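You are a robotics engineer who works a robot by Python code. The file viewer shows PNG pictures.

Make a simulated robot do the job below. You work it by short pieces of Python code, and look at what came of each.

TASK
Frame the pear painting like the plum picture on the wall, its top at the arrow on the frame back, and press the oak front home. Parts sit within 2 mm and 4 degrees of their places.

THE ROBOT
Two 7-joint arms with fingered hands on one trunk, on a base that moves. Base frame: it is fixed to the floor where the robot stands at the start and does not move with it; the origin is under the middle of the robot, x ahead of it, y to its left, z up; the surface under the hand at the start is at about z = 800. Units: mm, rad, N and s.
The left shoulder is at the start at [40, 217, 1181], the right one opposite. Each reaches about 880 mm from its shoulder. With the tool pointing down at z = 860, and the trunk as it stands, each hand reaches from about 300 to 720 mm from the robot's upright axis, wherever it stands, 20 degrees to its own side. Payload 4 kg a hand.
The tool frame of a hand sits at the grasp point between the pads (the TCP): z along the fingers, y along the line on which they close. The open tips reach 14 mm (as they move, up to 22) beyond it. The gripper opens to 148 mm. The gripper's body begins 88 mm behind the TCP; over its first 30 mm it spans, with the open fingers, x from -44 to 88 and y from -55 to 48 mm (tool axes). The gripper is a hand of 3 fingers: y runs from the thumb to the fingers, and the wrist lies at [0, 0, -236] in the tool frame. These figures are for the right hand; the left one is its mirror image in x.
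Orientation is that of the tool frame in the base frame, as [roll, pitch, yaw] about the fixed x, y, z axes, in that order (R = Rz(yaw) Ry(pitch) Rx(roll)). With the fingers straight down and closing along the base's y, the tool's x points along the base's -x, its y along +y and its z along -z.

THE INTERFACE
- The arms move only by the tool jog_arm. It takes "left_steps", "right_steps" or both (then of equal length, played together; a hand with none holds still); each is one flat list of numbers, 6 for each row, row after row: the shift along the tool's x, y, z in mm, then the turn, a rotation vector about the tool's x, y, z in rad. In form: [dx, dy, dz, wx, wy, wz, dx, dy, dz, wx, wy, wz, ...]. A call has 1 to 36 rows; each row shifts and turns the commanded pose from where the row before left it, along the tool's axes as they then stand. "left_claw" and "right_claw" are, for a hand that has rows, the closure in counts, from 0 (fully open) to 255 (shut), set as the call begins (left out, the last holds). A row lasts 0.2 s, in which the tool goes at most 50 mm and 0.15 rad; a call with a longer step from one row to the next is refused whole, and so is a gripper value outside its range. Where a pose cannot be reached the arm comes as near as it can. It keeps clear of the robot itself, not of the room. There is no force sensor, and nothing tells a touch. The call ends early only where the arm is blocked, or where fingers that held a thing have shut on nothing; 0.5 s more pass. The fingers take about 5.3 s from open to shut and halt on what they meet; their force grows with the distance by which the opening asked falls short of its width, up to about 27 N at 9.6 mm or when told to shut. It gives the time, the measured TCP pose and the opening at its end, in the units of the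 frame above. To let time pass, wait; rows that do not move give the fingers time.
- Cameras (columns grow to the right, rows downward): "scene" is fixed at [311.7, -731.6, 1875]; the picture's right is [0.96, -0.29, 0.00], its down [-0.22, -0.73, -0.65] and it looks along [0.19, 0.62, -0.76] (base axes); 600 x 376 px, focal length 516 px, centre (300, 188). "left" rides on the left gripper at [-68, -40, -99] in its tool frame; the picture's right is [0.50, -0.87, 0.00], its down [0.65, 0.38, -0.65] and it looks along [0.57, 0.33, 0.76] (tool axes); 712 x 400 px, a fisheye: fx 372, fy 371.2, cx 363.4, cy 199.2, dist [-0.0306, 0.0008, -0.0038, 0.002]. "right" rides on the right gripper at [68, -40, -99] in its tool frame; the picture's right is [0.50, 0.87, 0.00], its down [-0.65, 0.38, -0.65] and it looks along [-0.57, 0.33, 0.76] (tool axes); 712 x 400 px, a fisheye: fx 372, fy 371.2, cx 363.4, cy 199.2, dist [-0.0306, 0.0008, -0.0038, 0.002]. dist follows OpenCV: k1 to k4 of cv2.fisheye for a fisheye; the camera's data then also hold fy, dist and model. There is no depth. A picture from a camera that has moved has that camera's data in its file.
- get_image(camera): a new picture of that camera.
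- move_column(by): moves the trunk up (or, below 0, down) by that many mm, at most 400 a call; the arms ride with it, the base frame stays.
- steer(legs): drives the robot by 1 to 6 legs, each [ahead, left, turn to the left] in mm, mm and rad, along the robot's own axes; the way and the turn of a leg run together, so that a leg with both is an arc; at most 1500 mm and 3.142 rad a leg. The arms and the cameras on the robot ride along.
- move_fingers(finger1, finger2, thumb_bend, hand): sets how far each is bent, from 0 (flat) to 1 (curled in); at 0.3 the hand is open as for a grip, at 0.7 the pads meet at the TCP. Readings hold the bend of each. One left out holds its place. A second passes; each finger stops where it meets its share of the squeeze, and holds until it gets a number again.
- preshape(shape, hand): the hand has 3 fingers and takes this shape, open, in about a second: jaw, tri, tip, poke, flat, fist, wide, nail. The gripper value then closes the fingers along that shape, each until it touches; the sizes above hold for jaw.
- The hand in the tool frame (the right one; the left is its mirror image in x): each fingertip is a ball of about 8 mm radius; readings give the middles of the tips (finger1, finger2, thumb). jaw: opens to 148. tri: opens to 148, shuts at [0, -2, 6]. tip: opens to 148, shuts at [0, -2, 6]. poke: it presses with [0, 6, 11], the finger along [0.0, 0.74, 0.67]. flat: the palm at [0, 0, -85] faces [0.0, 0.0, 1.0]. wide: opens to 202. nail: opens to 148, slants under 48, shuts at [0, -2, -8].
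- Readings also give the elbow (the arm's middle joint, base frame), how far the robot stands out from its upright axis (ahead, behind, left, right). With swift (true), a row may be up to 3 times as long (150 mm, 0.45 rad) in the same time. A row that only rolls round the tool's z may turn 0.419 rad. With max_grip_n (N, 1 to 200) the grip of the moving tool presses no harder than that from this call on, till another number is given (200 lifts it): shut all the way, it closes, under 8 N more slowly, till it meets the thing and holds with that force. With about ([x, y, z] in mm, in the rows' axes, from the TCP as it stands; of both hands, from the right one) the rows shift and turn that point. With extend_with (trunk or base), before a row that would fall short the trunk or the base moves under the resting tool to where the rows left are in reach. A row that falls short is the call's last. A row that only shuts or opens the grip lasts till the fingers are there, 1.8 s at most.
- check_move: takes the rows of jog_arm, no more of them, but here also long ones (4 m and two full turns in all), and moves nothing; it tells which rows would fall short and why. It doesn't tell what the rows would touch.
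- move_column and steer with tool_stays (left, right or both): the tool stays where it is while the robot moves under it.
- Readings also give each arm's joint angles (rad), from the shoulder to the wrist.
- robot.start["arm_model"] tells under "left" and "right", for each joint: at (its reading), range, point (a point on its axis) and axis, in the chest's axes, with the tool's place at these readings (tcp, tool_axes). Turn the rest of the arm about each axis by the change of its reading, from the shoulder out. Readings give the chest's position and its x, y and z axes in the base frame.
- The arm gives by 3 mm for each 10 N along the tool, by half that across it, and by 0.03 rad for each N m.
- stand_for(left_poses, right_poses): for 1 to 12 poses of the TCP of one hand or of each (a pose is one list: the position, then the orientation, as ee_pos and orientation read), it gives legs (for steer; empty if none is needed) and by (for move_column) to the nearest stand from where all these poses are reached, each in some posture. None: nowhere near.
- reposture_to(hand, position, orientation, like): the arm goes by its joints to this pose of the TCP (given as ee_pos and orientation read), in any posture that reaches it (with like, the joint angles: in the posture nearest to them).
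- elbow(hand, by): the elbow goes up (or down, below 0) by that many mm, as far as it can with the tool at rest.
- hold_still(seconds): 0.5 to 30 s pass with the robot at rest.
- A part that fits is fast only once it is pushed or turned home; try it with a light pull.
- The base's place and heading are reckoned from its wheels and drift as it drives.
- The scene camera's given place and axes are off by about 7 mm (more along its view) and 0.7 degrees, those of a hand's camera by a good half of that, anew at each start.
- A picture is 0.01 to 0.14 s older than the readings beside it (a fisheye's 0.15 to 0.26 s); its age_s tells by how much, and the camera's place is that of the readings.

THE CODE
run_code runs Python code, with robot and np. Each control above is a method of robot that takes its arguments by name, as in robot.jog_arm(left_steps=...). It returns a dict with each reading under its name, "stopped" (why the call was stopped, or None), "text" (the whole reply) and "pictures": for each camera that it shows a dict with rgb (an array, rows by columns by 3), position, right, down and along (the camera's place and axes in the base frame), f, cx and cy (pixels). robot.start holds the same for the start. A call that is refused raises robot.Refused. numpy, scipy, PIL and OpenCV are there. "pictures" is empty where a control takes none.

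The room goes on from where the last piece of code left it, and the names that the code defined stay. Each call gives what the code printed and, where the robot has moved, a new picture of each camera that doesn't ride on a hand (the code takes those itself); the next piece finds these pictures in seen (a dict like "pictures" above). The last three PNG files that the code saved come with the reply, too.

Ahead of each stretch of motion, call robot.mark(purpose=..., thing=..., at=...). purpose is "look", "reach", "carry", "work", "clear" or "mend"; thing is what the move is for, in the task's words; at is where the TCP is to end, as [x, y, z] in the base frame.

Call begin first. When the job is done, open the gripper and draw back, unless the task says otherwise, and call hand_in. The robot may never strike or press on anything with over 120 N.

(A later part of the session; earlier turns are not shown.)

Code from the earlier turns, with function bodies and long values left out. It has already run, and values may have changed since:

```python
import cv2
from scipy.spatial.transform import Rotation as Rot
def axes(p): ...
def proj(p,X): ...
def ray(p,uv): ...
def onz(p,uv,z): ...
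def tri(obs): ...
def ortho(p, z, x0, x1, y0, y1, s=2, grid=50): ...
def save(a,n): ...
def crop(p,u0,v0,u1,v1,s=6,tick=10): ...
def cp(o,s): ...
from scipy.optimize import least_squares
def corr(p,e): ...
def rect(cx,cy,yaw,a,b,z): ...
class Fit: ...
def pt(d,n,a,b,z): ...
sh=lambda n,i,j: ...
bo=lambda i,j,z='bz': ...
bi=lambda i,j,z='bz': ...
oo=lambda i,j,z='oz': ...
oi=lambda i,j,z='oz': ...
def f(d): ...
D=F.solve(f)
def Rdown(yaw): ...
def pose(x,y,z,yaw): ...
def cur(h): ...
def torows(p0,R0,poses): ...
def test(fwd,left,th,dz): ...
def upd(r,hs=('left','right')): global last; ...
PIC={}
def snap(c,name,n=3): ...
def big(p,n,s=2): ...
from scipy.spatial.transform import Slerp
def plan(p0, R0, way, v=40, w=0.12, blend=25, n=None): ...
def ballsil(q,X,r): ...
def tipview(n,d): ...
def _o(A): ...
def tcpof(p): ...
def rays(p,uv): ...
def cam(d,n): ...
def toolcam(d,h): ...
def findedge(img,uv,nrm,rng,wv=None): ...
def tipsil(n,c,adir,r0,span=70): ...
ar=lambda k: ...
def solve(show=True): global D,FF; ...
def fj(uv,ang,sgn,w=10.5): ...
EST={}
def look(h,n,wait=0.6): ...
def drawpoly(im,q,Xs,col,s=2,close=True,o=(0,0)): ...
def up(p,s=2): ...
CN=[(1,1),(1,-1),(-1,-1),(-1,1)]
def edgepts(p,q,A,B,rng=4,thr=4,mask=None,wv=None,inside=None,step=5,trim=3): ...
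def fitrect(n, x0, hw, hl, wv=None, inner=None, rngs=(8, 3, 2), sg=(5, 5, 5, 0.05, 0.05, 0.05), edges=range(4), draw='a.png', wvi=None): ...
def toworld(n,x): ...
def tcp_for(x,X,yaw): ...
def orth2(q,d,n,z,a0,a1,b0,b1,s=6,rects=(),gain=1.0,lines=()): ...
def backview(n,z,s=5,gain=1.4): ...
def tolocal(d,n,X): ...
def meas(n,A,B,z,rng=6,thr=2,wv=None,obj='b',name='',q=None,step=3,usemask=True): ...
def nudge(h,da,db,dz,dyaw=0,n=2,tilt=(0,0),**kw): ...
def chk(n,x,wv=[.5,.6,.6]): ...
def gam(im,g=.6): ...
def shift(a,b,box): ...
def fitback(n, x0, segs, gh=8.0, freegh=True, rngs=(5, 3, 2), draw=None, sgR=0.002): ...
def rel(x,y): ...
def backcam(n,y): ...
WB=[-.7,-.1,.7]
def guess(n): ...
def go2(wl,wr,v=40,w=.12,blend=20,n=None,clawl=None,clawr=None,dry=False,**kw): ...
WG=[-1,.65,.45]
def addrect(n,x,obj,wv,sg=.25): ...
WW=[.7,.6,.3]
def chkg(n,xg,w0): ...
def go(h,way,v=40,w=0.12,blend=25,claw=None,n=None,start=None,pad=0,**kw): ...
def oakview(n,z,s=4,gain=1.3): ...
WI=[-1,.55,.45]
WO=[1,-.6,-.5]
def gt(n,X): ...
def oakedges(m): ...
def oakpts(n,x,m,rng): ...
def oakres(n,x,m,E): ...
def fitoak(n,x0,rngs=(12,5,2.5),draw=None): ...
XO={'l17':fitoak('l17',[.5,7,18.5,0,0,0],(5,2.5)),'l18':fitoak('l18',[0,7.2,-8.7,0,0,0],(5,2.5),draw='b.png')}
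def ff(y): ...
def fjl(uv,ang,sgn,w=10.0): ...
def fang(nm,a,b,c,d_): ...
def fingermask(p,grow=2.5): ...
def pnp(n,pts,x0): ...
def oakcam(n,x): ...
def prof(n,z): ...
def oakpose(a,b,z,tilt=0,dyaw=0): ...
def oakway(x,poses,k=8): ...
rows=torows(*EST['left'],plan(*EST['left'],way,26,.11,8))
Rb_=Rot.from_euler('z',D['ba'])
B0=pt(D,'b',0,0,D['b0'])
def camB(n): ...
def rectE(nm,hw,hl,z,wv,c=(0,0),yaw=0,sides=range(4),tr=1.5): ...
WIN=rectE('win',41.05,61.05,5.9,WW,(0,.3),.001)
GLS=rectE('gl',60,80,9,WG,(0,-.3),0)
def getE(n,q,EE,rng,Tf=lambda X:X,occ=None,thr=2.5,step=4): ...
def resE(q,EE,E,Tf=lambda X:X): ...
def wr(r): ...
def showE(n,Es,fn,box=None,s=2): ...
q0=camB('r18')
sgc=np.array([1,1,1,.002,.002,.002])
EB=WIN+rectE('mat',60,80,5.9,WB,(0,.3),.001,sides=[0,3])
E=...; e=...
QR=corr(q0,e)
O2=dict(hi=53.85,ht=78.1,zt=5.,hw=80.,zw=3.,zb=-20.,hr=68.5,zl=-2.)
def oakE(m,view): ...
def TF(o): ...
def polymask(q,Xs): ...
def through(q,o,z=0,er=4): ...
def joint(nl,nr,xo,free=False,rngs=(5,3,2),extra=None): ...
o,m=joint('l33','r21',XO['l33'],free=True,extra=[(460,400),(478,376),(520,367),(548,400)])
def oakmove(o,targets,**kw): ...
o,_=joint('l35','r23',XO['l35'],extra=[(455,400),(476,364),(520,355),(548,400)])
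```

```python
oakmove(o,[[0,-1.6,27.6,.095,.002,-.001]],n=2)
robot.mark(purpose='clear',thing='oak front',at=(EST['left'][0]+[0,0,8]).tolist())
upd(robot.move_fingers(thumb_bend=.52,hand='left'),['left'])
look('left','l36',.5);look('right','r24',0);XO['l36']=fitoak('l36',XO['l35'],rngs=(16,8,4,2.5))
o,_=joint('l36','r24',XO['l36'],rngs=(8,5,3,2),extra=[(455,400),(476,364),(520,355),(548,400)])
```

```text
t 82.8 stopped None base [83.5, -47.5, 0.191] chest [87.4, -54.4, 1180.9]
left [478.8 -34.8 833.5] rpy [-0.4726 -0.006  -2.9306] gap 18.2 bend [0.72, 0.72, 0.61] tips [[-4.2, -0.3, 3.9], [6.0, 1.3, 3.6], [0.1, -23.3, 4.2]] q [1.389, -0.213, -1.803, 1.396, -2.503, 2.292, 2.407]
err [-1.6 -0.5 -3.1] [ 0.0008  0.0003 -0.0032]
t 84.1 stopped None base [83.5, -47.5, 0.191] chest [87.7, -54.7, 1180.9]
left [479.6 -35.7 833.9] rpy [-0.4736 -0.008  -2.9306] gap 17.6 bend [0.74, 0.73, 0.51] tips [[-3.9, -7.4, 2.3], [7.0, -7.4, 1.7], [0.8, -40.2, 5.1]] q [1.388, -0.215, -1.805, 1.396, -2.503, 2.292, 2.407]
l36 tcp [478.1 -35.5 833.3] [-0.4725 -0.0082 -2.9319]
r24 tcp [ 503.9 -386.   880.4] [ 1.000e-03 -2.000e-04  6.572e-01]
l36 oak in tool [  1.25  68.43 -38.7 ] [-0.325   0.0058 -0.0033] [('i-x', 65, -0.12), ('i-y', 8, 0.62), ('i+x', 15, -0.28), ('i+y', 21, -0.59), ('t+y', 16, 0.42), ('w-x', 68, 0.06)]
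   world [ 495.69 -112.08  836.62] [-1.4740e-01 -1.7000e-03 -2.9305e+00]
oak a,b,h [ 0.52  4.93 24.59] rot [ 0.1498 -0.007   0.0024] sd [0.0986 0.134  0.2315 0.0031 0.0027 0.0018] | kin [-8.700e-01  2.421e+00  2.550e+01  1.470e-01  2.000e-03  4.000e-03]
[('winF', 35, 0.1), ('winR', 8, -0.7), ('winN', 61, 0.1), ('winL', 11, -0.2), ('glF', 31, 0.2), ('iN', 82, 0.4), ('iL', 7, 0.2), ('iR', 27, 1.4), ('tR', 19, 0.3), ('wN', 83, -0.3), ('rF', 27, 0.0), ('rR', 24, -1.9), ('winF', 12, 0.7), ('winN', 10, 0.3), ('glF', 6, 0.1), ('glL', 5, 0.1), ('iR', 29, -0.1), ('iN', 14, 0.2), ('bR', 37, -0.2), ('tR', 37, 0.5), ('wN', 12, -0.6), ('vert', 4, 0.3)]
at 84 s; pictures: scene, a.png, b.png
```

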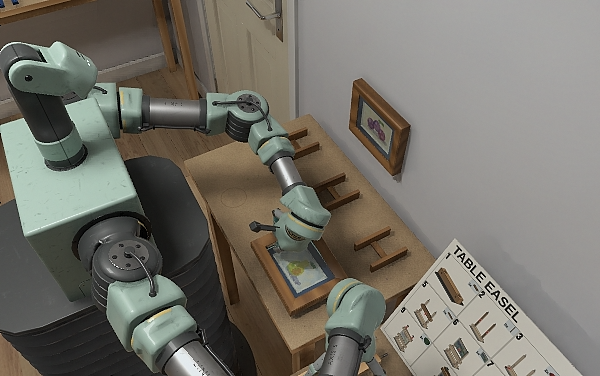

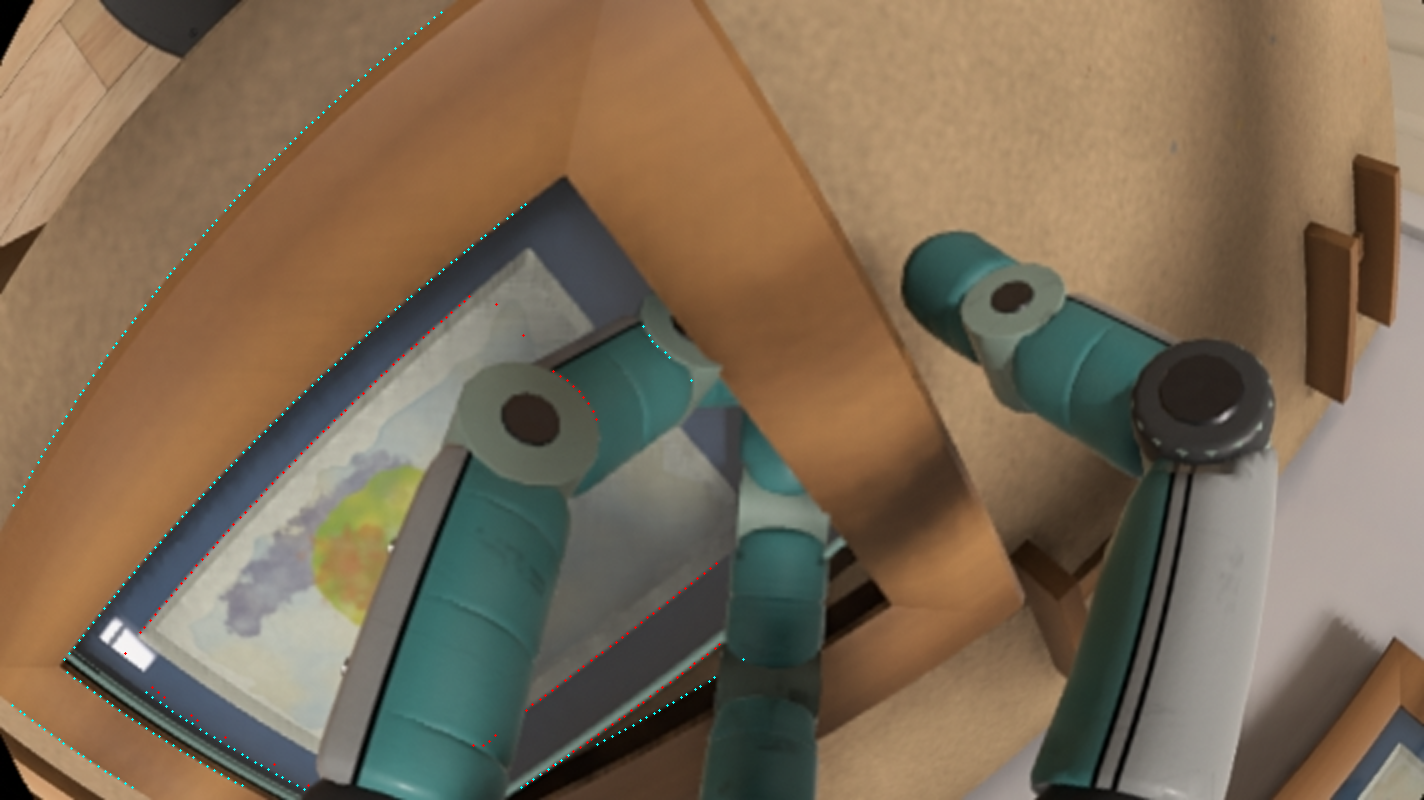

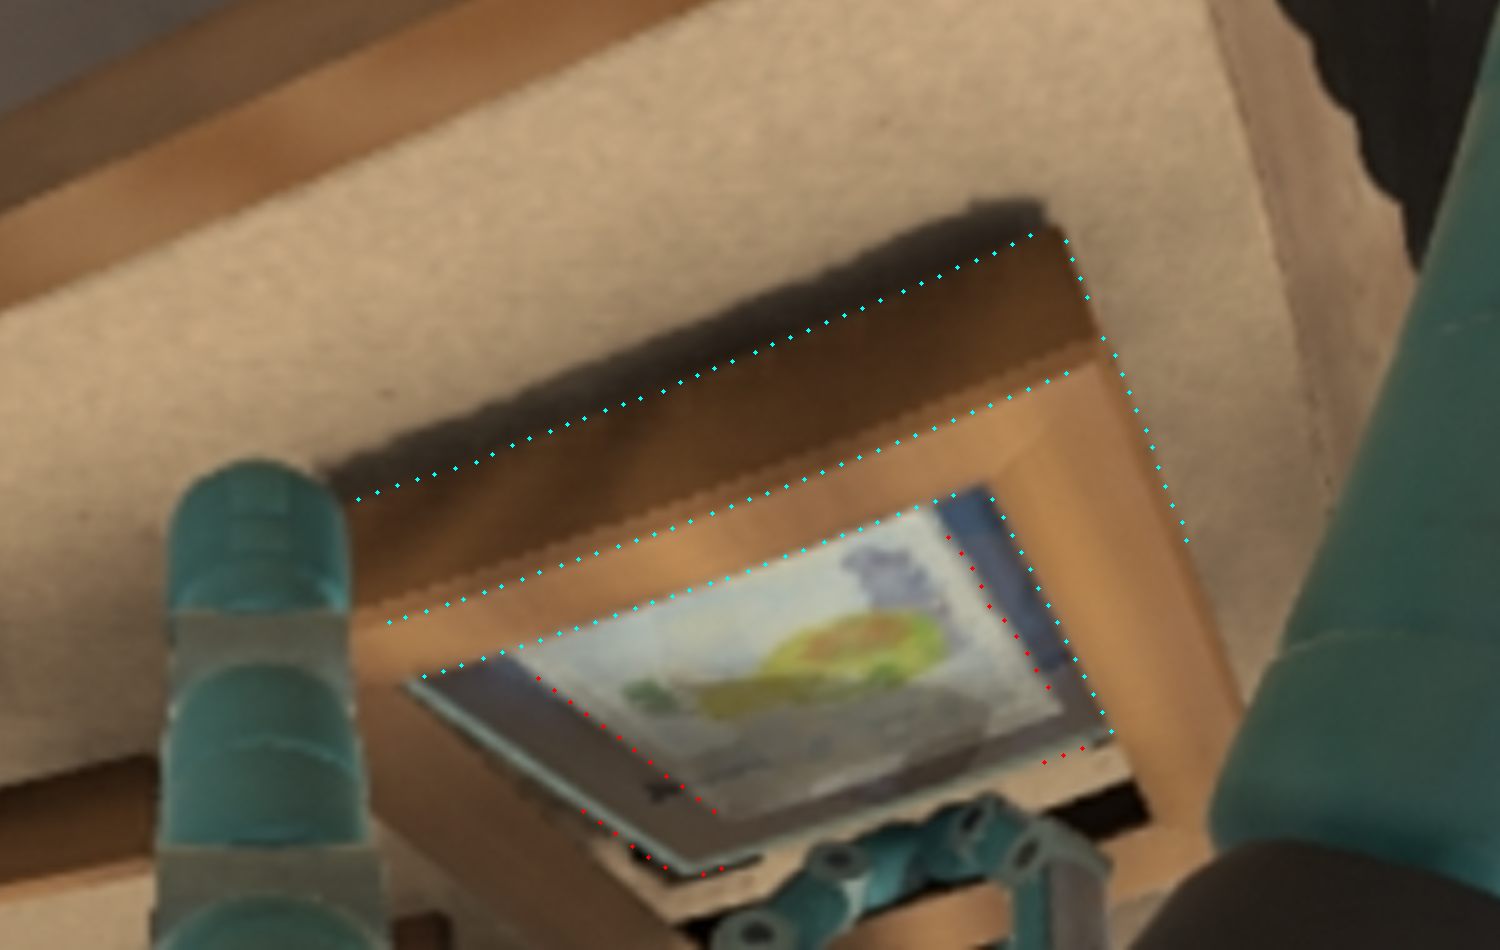

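```python
def joint(nl,nr,o0,b0,rngs=(5,3,2),extra=None,useL=True,freeglass=False):
    QL=camB(nl);y0=np.r_[o0,np.zeros(12),b0,np.zeros(6)];sg=np.r_[[5]*3,[.03]*3,[1.]*3,[.003]*3,[.4]*3,[.001]*3,5,5,.03,np.array([1,1,2,.02,.02,.01])*(1 if freeglass else .02)];y=y0.copy()
    def un(y):
        Tb=TF(np.r_[y[18:20],0,0,0,y[20]]);Tg0=TF(y[21:27]);return y[:6],corr(QL,y[6:12]),corr(QR,y[12:18]),Tb,(lambda X:Tb(Tg0(X)))
    for rng in rngs:
        o,ql,qr,Tb,Tg=un(y);S_=[]
        for n,q,v in[(nl,ql,'L'),(nr,qr,'R')]:
            oc=through(q,o,er=3);EO=oakE(O2,v);ex=np.zeros((400,712),np.uint8)
            if extra is not None and v in extra: cv2.fillPoly(ex,[np.array(extra[v],np.int32)],1)
            Eo=[e for e in getE(n,q,EO,rng,TF(o),ex) if e[1][0]!='r']
            S_.append((getE(n,q,WIN,rng,Tb,oc|ex),getE(n,q,GLS,rng,Tg,oc|ex),Eo) if useL or v=='R' else([],[],[]))
        def rs(y):
            o,ql,qr,Tb,Tg=un(y);r=[]
            for q,s,v in[(ql,S_[0],'L'),(qr,S_[1],'R')]: r+=resE(q,WIN,s[0],Tb)+resE(q,GLS,s[1],Tg)+resE(q,oakE(O2,v),s[2],TF(o))
            return r
        r=least_squares(lambda y:np.concatenate(wr(rs(y))+[(y-y0)/sg]),y,loss='cauchy',f_scale=.7,x_scale=sg);y=r.x
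    print('oak a,b,h',y[:3].round(2),'rot',y[3:6].round(4),'| back',y[18:21].round(4),'| oak-back',(y[:2]-y[18:20]).round(2),round(y[5]-y[20],4),'| glass',y[21:].round(3))
    print([(e[1],len(a),float(np.median(a).round(1))) for e,a in zip(sum(S_[0],[])+sum(S_[1],[]),rs(y))])
    showE(nl,[(S_[0][0]+S_[0][1],(255,0,0)),(S_[0][2],(0,255,255))],'a.png');showE(nr,[(S_[1][0]+S_[1][1],(255,0,0)),(S_[1][2],(0,255,255))],'b.png',(320,210,620,400),5)
    return y[:6],y[18:21]
o,bk=joint('l36','r24',np.array([-.5,3.5,25,.148,0,.003]),np.array([-1,5,0.]),extra={'R':[(455,400),(476,368),(520,360),(548,400)],'L':[(215,190),(325,140),(370,190),(370,215),(290,260),(260,400),(160,400)]},freeglass=True)
save(np.hstack([gam(crop(PIC[n],15,280,175,400,s=6),.7) for n in['l34','l36']]),'c.png')
```

```text
oak a,b,h [-0.67  4.46 26.46] rot [1.32e-01 1.90e-03 1.00e-04] | back [-8.9630e-01  6.0748e+00  6.0000e-04] | oak-back [ 0.23 -1.61] -0.0006 | glass [ 0.13   0.181 -0.031  0.006 -0.001  0.001]
[('winF', 33, -0.1), ('winR', 26, -0.1), ('winN', 67, -0.1), ('winL', 16, -0.0), ('glF', 31, 0.1), ('iN', 86, -0.0), ('iL', 15, -0.0), ('iR', 26, -0.0), ('tR', 19, 0.0), ('wN', 83, 0.1), ('winF', 12, 0.2), ('winN', 10, 0.1), ('winL', 9, 0.1), ('glF', 8, -0.3), ('glL', 5, -0.0), ('iR', 29, -0.0), ('iN', 14, -0.0), ('bR', 38, 0.0), ('tR', 36, -0.0), ('wN', 12, -0.4), ('vert', 4, 0.8)]
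at 84 s; pictures: a.png, b.png, c.png
```

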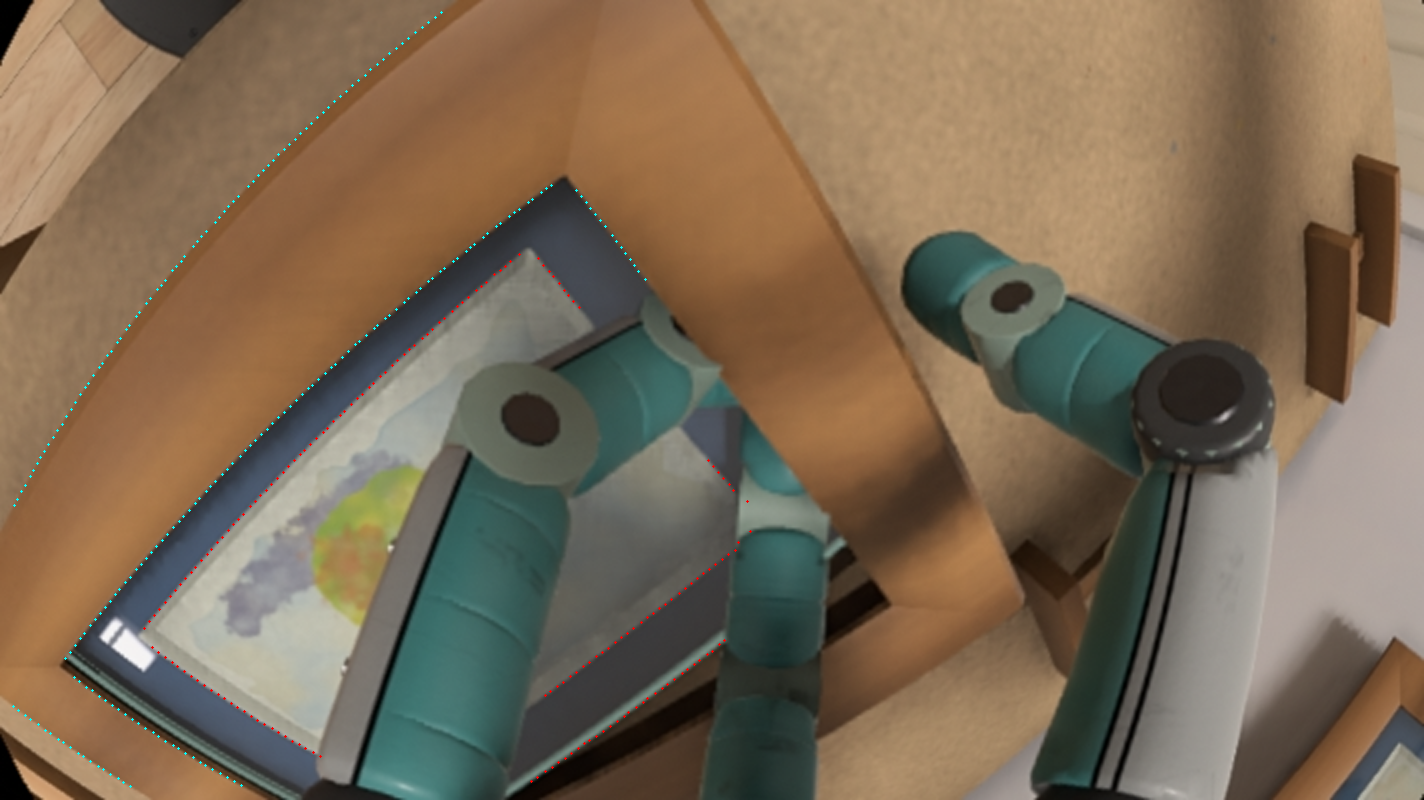

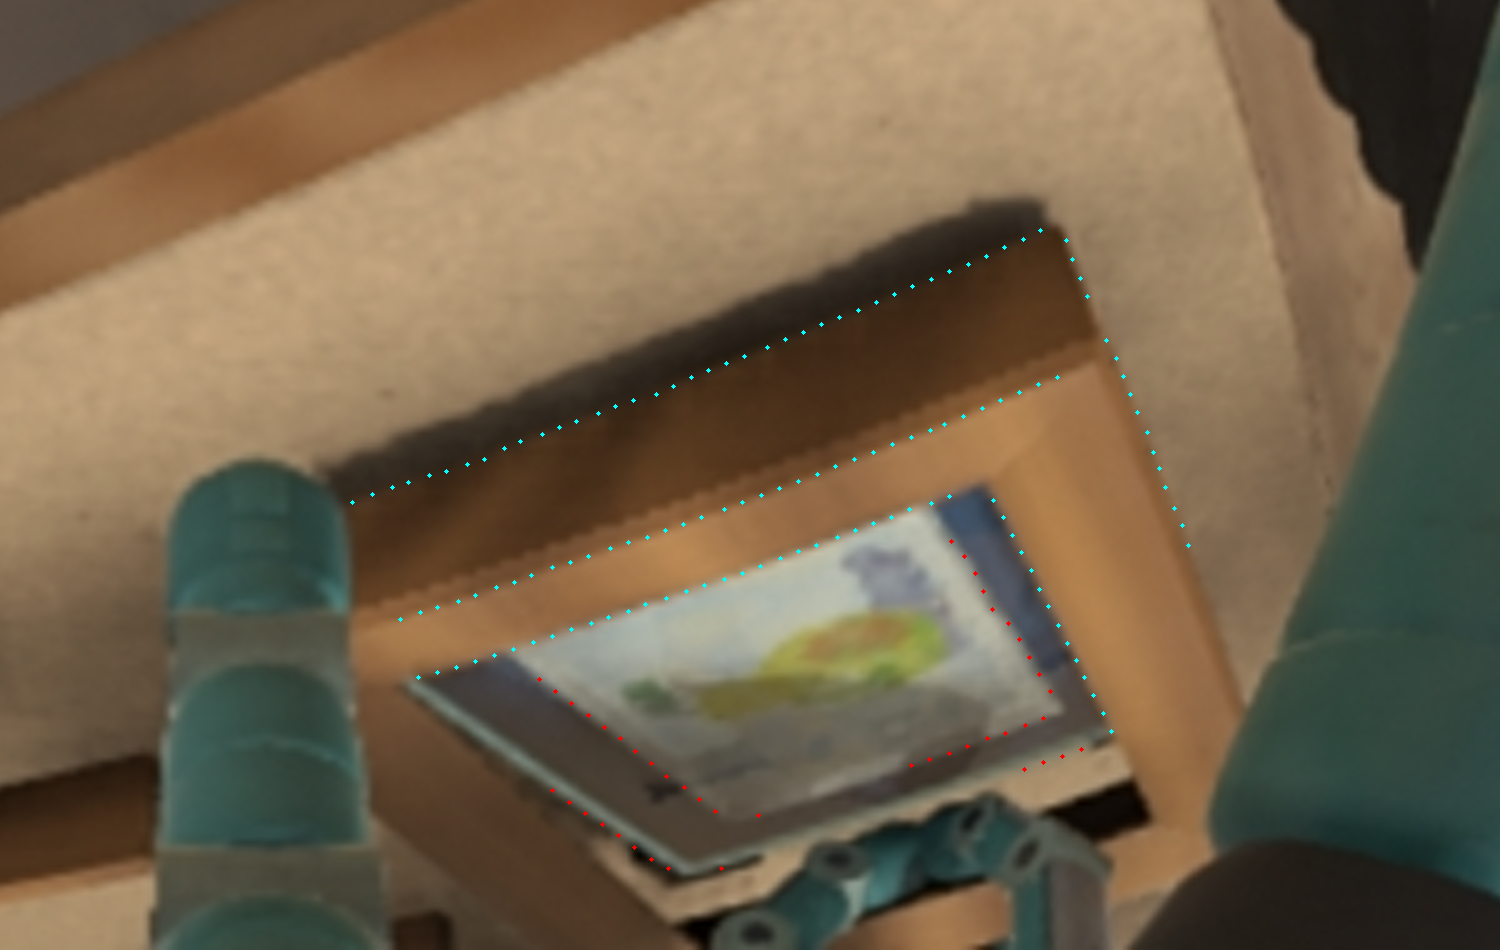

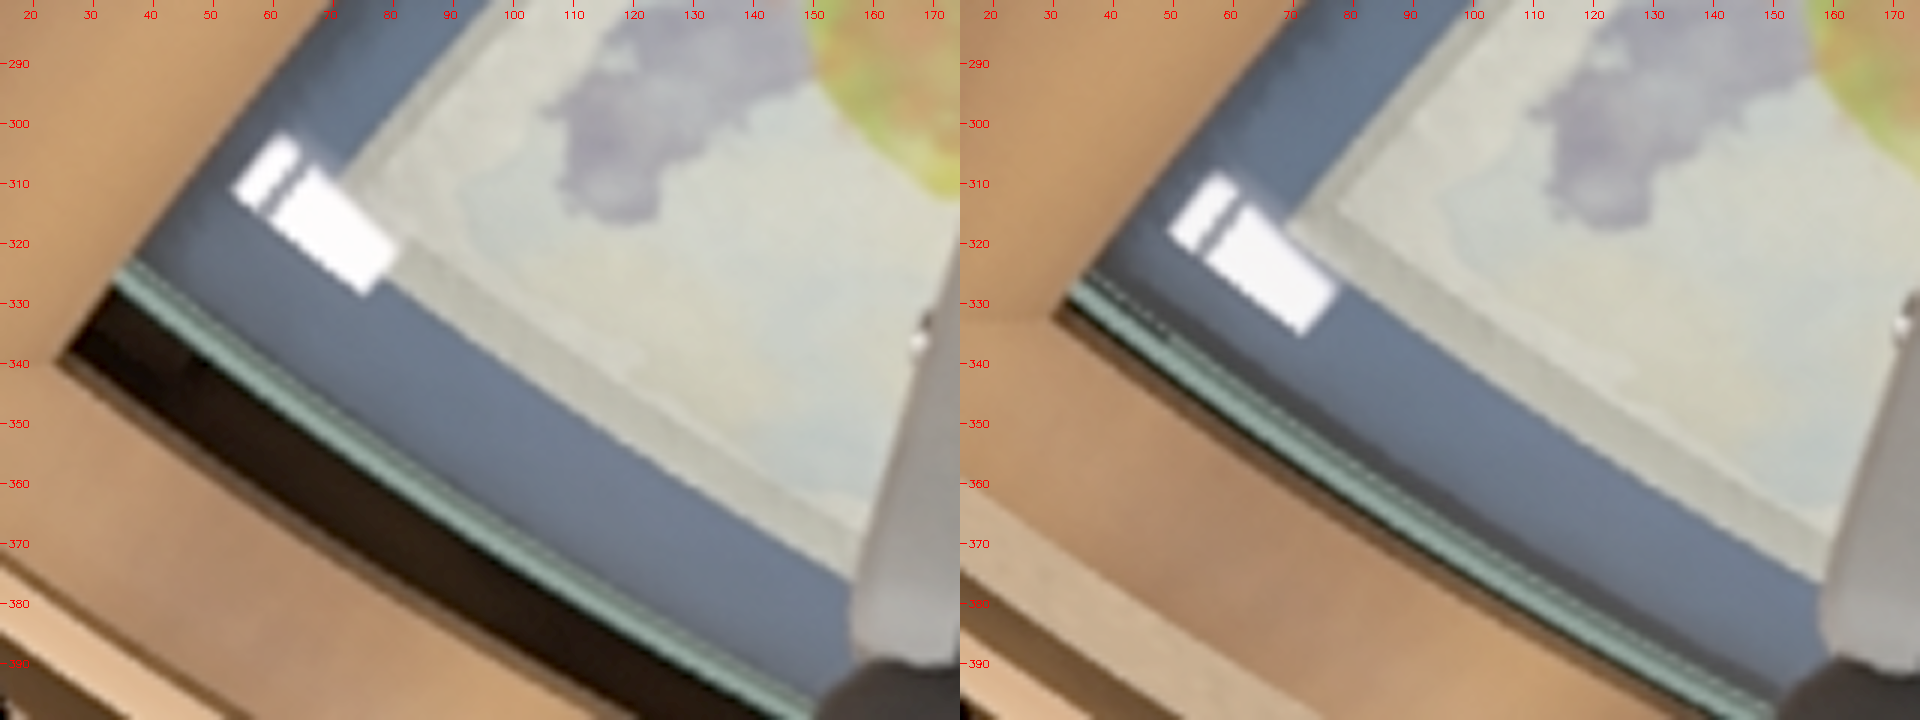

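```python
t=np.array([478.9,-35.4,833.6]);R=EST['left'][1];EST['left']=(t,R)
piv=B0+Rb_.apply([-.7,78,34.2]);Rf=Rdown(D['ba']+np.pi);sl=Slerp([0,1],Rot.concatenate([R,Rf]))
way=[(piv+(sl(s)*R.inv()).apply(t-piv)+[0,0,1.0*s],sl(s)) for s in np.linspace(0,1,6)[1:]]
go('left',way,n=5,blend=1)
t,R=EST['left']
rows=torows(t,R,[(t+[0,0,dz],R) for dz in[1,2.2,3.2,3.5,3.5,3.5,3.5,3.5]])
upd(robot.jog_arm(left_steps=rows,left_claw=178),['left'])
look('left','l37',.6);look('right','r25',0);save(up(PIC['l37']),'a.png');save(crop(PIC['r25'],320,210,620,400,s=5),'b.png')
```

```text
Traceback (most recent call last):
  File "code73", line 5, in <module>
    go('left',way,n=5,blend=1)
    ~~^^^^^^^^^^^^^^^^^^^^^^^^
  File "code44", line 9, in go
    r=upd(robot.jog_arm(**a,**kw),[h]); EST[h]=(np.asarray(way[-1][0],float),way[-1][1])
          ~~~~~~~~~~~~~^^^^^^^^^^
Refused: row 3 steps farther than a row can; nothing moved
at 84 s; pictures: scene
```

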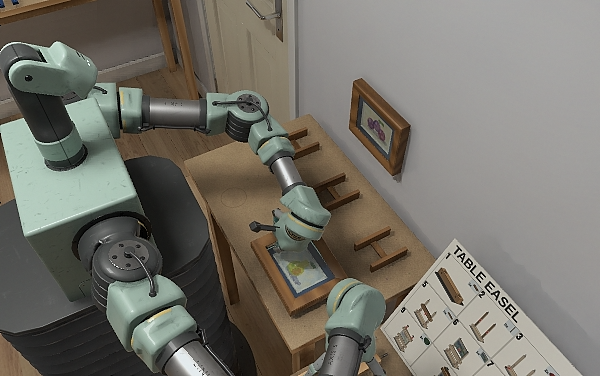

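```python
go('left',way,n=8,blend=1)
t,R=EST['left']
rows=torows(t,R,[(t+[0,0,dz],R) for dz in[1,2.2,3.2,3.5,3.5,3.5,3.5,3.5]])
upd(robot.jog_arm(left_steps=rows,left_claw=178),['left'])
look('left','l37',.6);look('right','r25',0);save(up(PIC['l37']),'a.png');save(crop(PIC['r25'],320,210,620,400,s=5),'b.png')
```

```text
t 86.3 stopped None base [83.5, -47.5, 0.191] chest [87.5, -53.9, 1180.9]
left [481.2 -40.2 834.4] rpy [-0.0086  0.009  -2.9286] gap 16.8 bend [0.74, 0.73, 0.51] tips [[-4.6, -8.1, 1.9], [7.0, -7.4, 1.7], [0.8, -40.2, 5.1]] q [1.229, 0.086, -1.527, 1.773, -2.595, 2.035, 2.581]
err [ 1.   0.7 -0.2] [ 0.0103 -0.007   0.0058]
t 88.2 stopped None base [83.5, -47.5, 0.191] chest [87.7, -52.3, 1180.7]
left [479.5 -38.3 839.2] rpy [-0.0056  0.004  -2.9316] gap 62.0 bend [0.54, 0.54, 0.53] tips [[-33.7, 18.7, 6.0], [33.3, 18.2, 5.9], [0.4, -38.8, 6.0]] q [1.234, 0.087, -1.52, 1.775, -2.587, 2.04, 2.576]
l37 tcp [479.5 -38.9 839. ] [-4.4000e-03  2.8000e-03 -2.9317e+00]
r25 tcp [ 503.7 -385.8  880.4] [ 7.000e-04 -1.000e-04  6.572e-01]
at 88 s; pictures: scene, a.png, b.png
```

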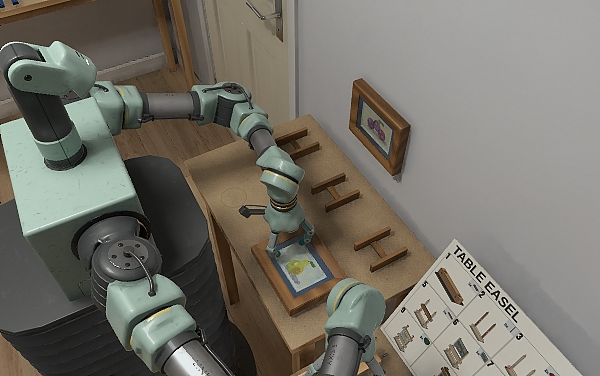

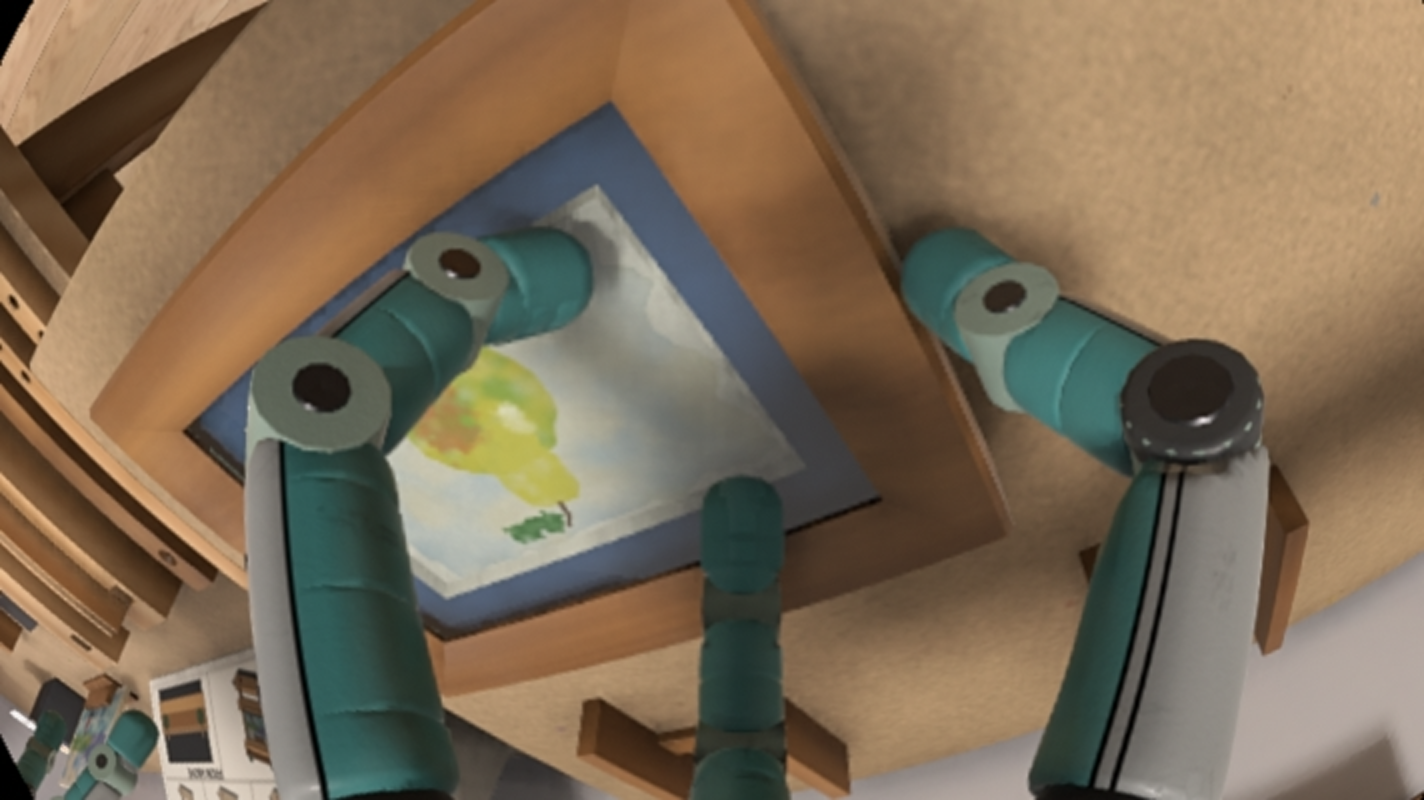

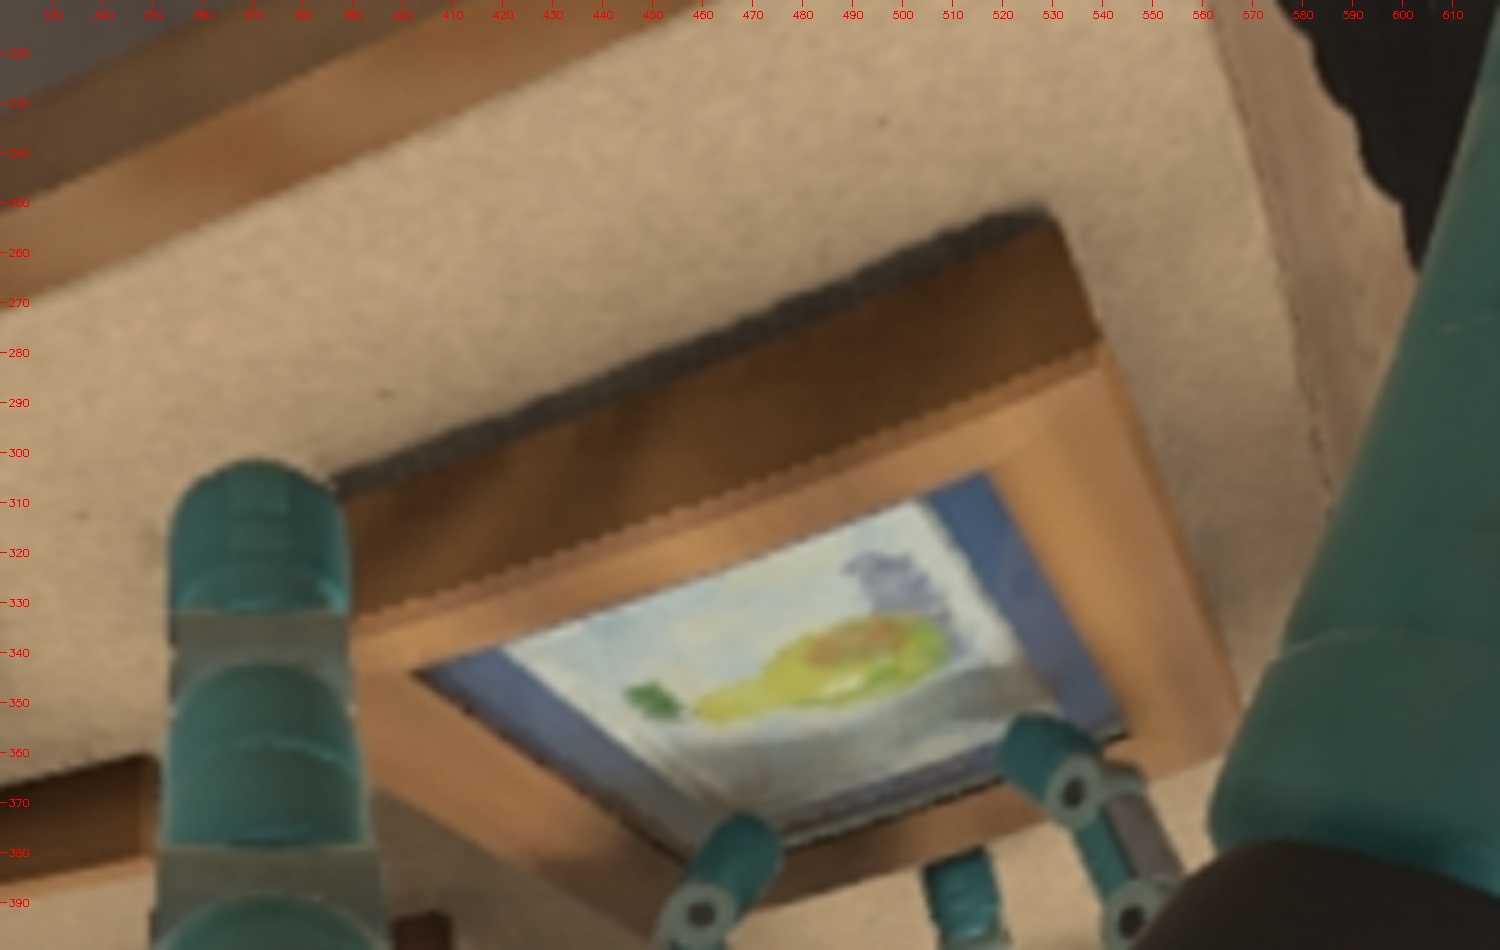

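```python
o,bk=joint('l37','r25',np.array([-1,6.5,14.5,0,0,0]),np.array([-1,6.5,0.]),rngs=(8,5,3,2),extra={'R':[(440,400),(465,368),(480,372),(480,384),(520,375),(515,350),(540,350),(560,400)]})
print(o,bk)
```

```text
oak a,b,h [-0.33  4.57 11.89] rot [ 0.008  -0.0091  0.0016] | back [-2.1820e-01  8.9124e+00  1.3000e-03] | oak-back [-0.11 -4.34] 0.0003 | glass [0. 0. 0. 0. 0. 0.]
[('winF', 32, 0.0), ('winN', 7, -0.0), ('winL', 42, 0.0), ('iN', 27, 0.1), ('tF', 24, -0.1), ('tR', 17, 0.1), ('wN', 67, -0.1), ('winF', 12, 0.1), ('winR', 20, 0.1), ('winN', 12, 0.2), ('winL', 10, 0.1), ('iN', 15, -0.0), ('bR', 19, -1.9), ('tR', 36, 0.2), ('wN', 13, -0.5), ('vert', 4, 0.1)]
[-3.30204863e-01  4.57006714e+00  1.18944639e+01  8.00985452e-03
 -9.05036051e-03  1.60254774e-03] [-2.18238218e-01  8.91243395e+00  1.26214344e-03]
at 88 s; pictures: a.png, b.png
```

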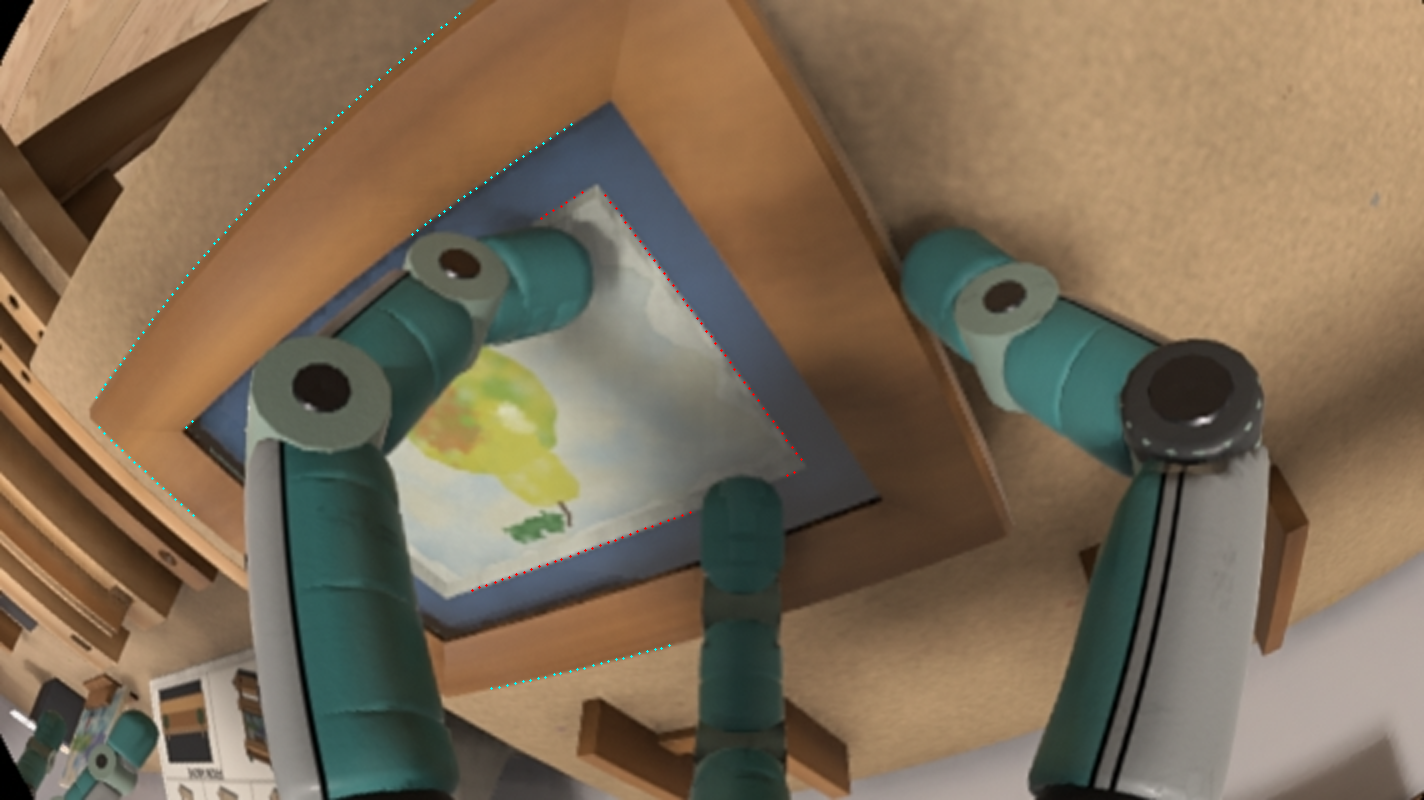

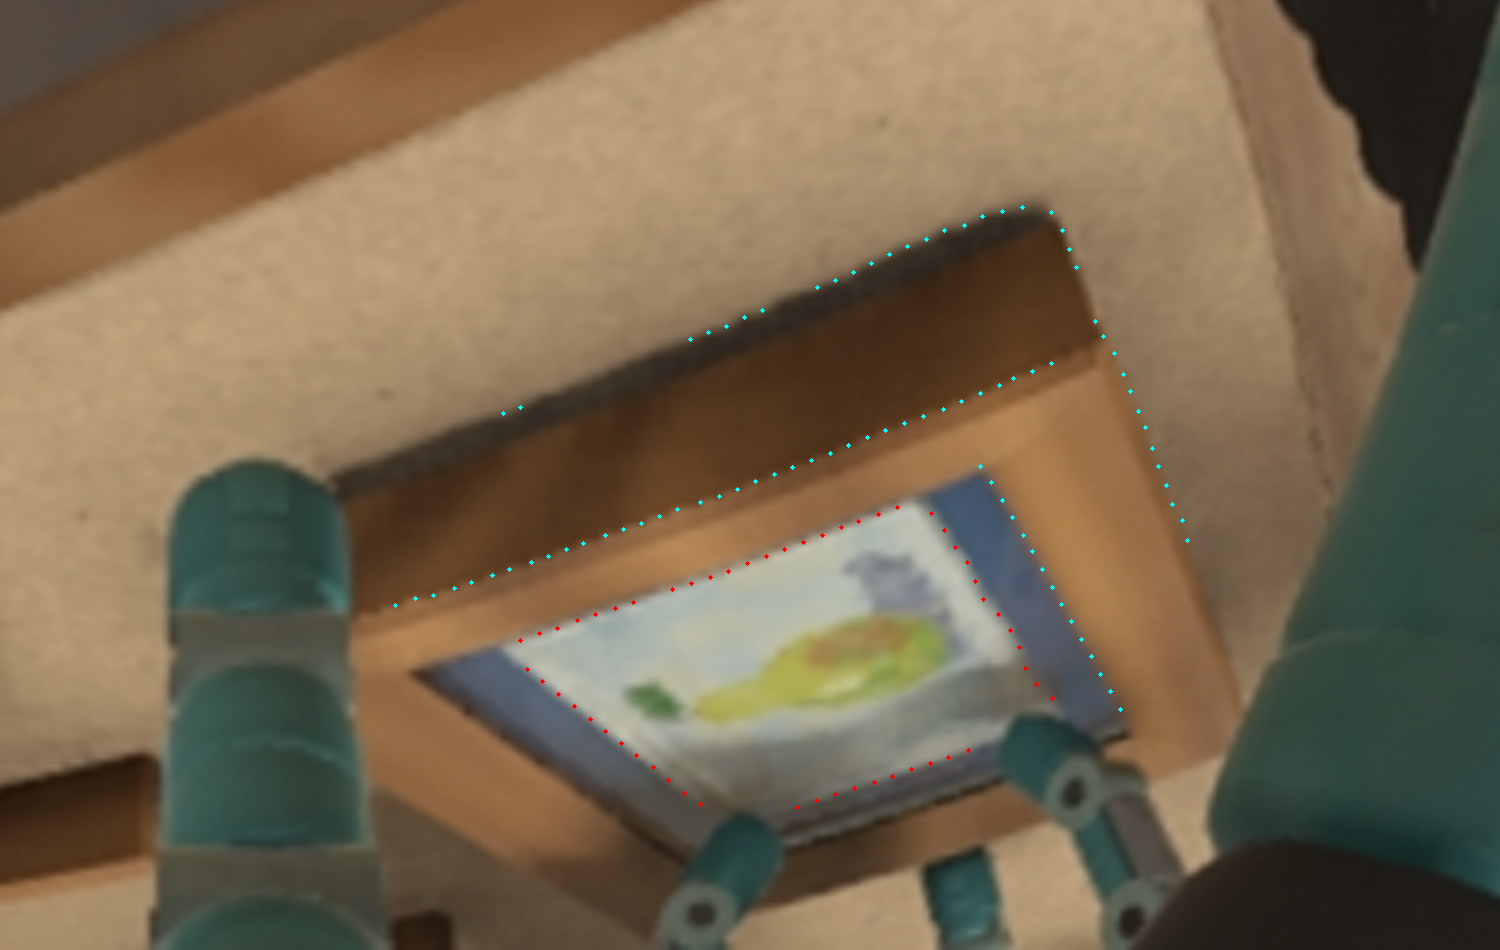

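```python
def oakE(m,view):
    hi,ht,hw,hr=m['hi'],m['ht'],m['hw'],m['hr']
    if view=='L':
        return rectE('i',hi,hi+20,0,WI,sides=[2,3])+rectE('i',hi,hi+20,0,[-.3,-.5,-.8],sides=[0,1])+rectE('t',ht,ht+20,m['zt'],[-.3,-.7,-.7],sides=[0])+rectE('w',hw,hw+20,m['zw'],[.5,-.4,-.8],sides=[2])
    return rectE('i',hi,hi+20,0,WI,sides=[1,2])+rectE('b',hw,hw+20,m['zb'],[1.2,-.3,-1.2],sides=[1])+rectE('t',ht,ht+20,m['zt'],WW,sides=[1])+rectE('t',ht,ht+20,m['zt'],[-.3,-.7,-.7],sides=[3])+rectE('w',hw,hw+20,m['zw'],[-.4,-.6,-.7],sides=[2])
o,bk=joint('l37','r25',np.array([-.3,8.7,12,0,0,0]),np.array([-.2,8.9,0.]),rngs=(5,3,2),extra={'R':[(440,400),(465,368),(480,372),(480,384),(502,378),(520,375),(515,350),(540,350),(560,400)]})
save(crop(PIC['l37'],60,170,460,360,s=4),'c.png')
```

```text
oak a,b,h [-0.68  8.75 12.53] rot [-0.0003 -0.0017 -0.0016] | back [-3.8190e-01  8.2633e+00 -4.0000e-04] | oak-back [-0.3   0.49] -0.0012 | glass [0. 0. 0. 0. 0. 0.]
[('winF', 32, -0.0), ('winN', 7, -0.1), ('winL', 42, 0.0), ('iN', 29, -0.1), ('iL', 58, -0.0), ('iF', 37, 0.0), ('tF', 49, -0.0), ('wN', 66, 0.0), ('winF', 12, 0.0), ('winN', 11, 0.2), ('winL', 11, -0.0), ('iR', 29, 0.0), ('iN', 14, 0.0), ('bR', 38, -0.1), ('tR', 37, 0.1), ('wN', 11, -0.2)]
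at 88 s; pictures: a.png, b.png, c.png
```

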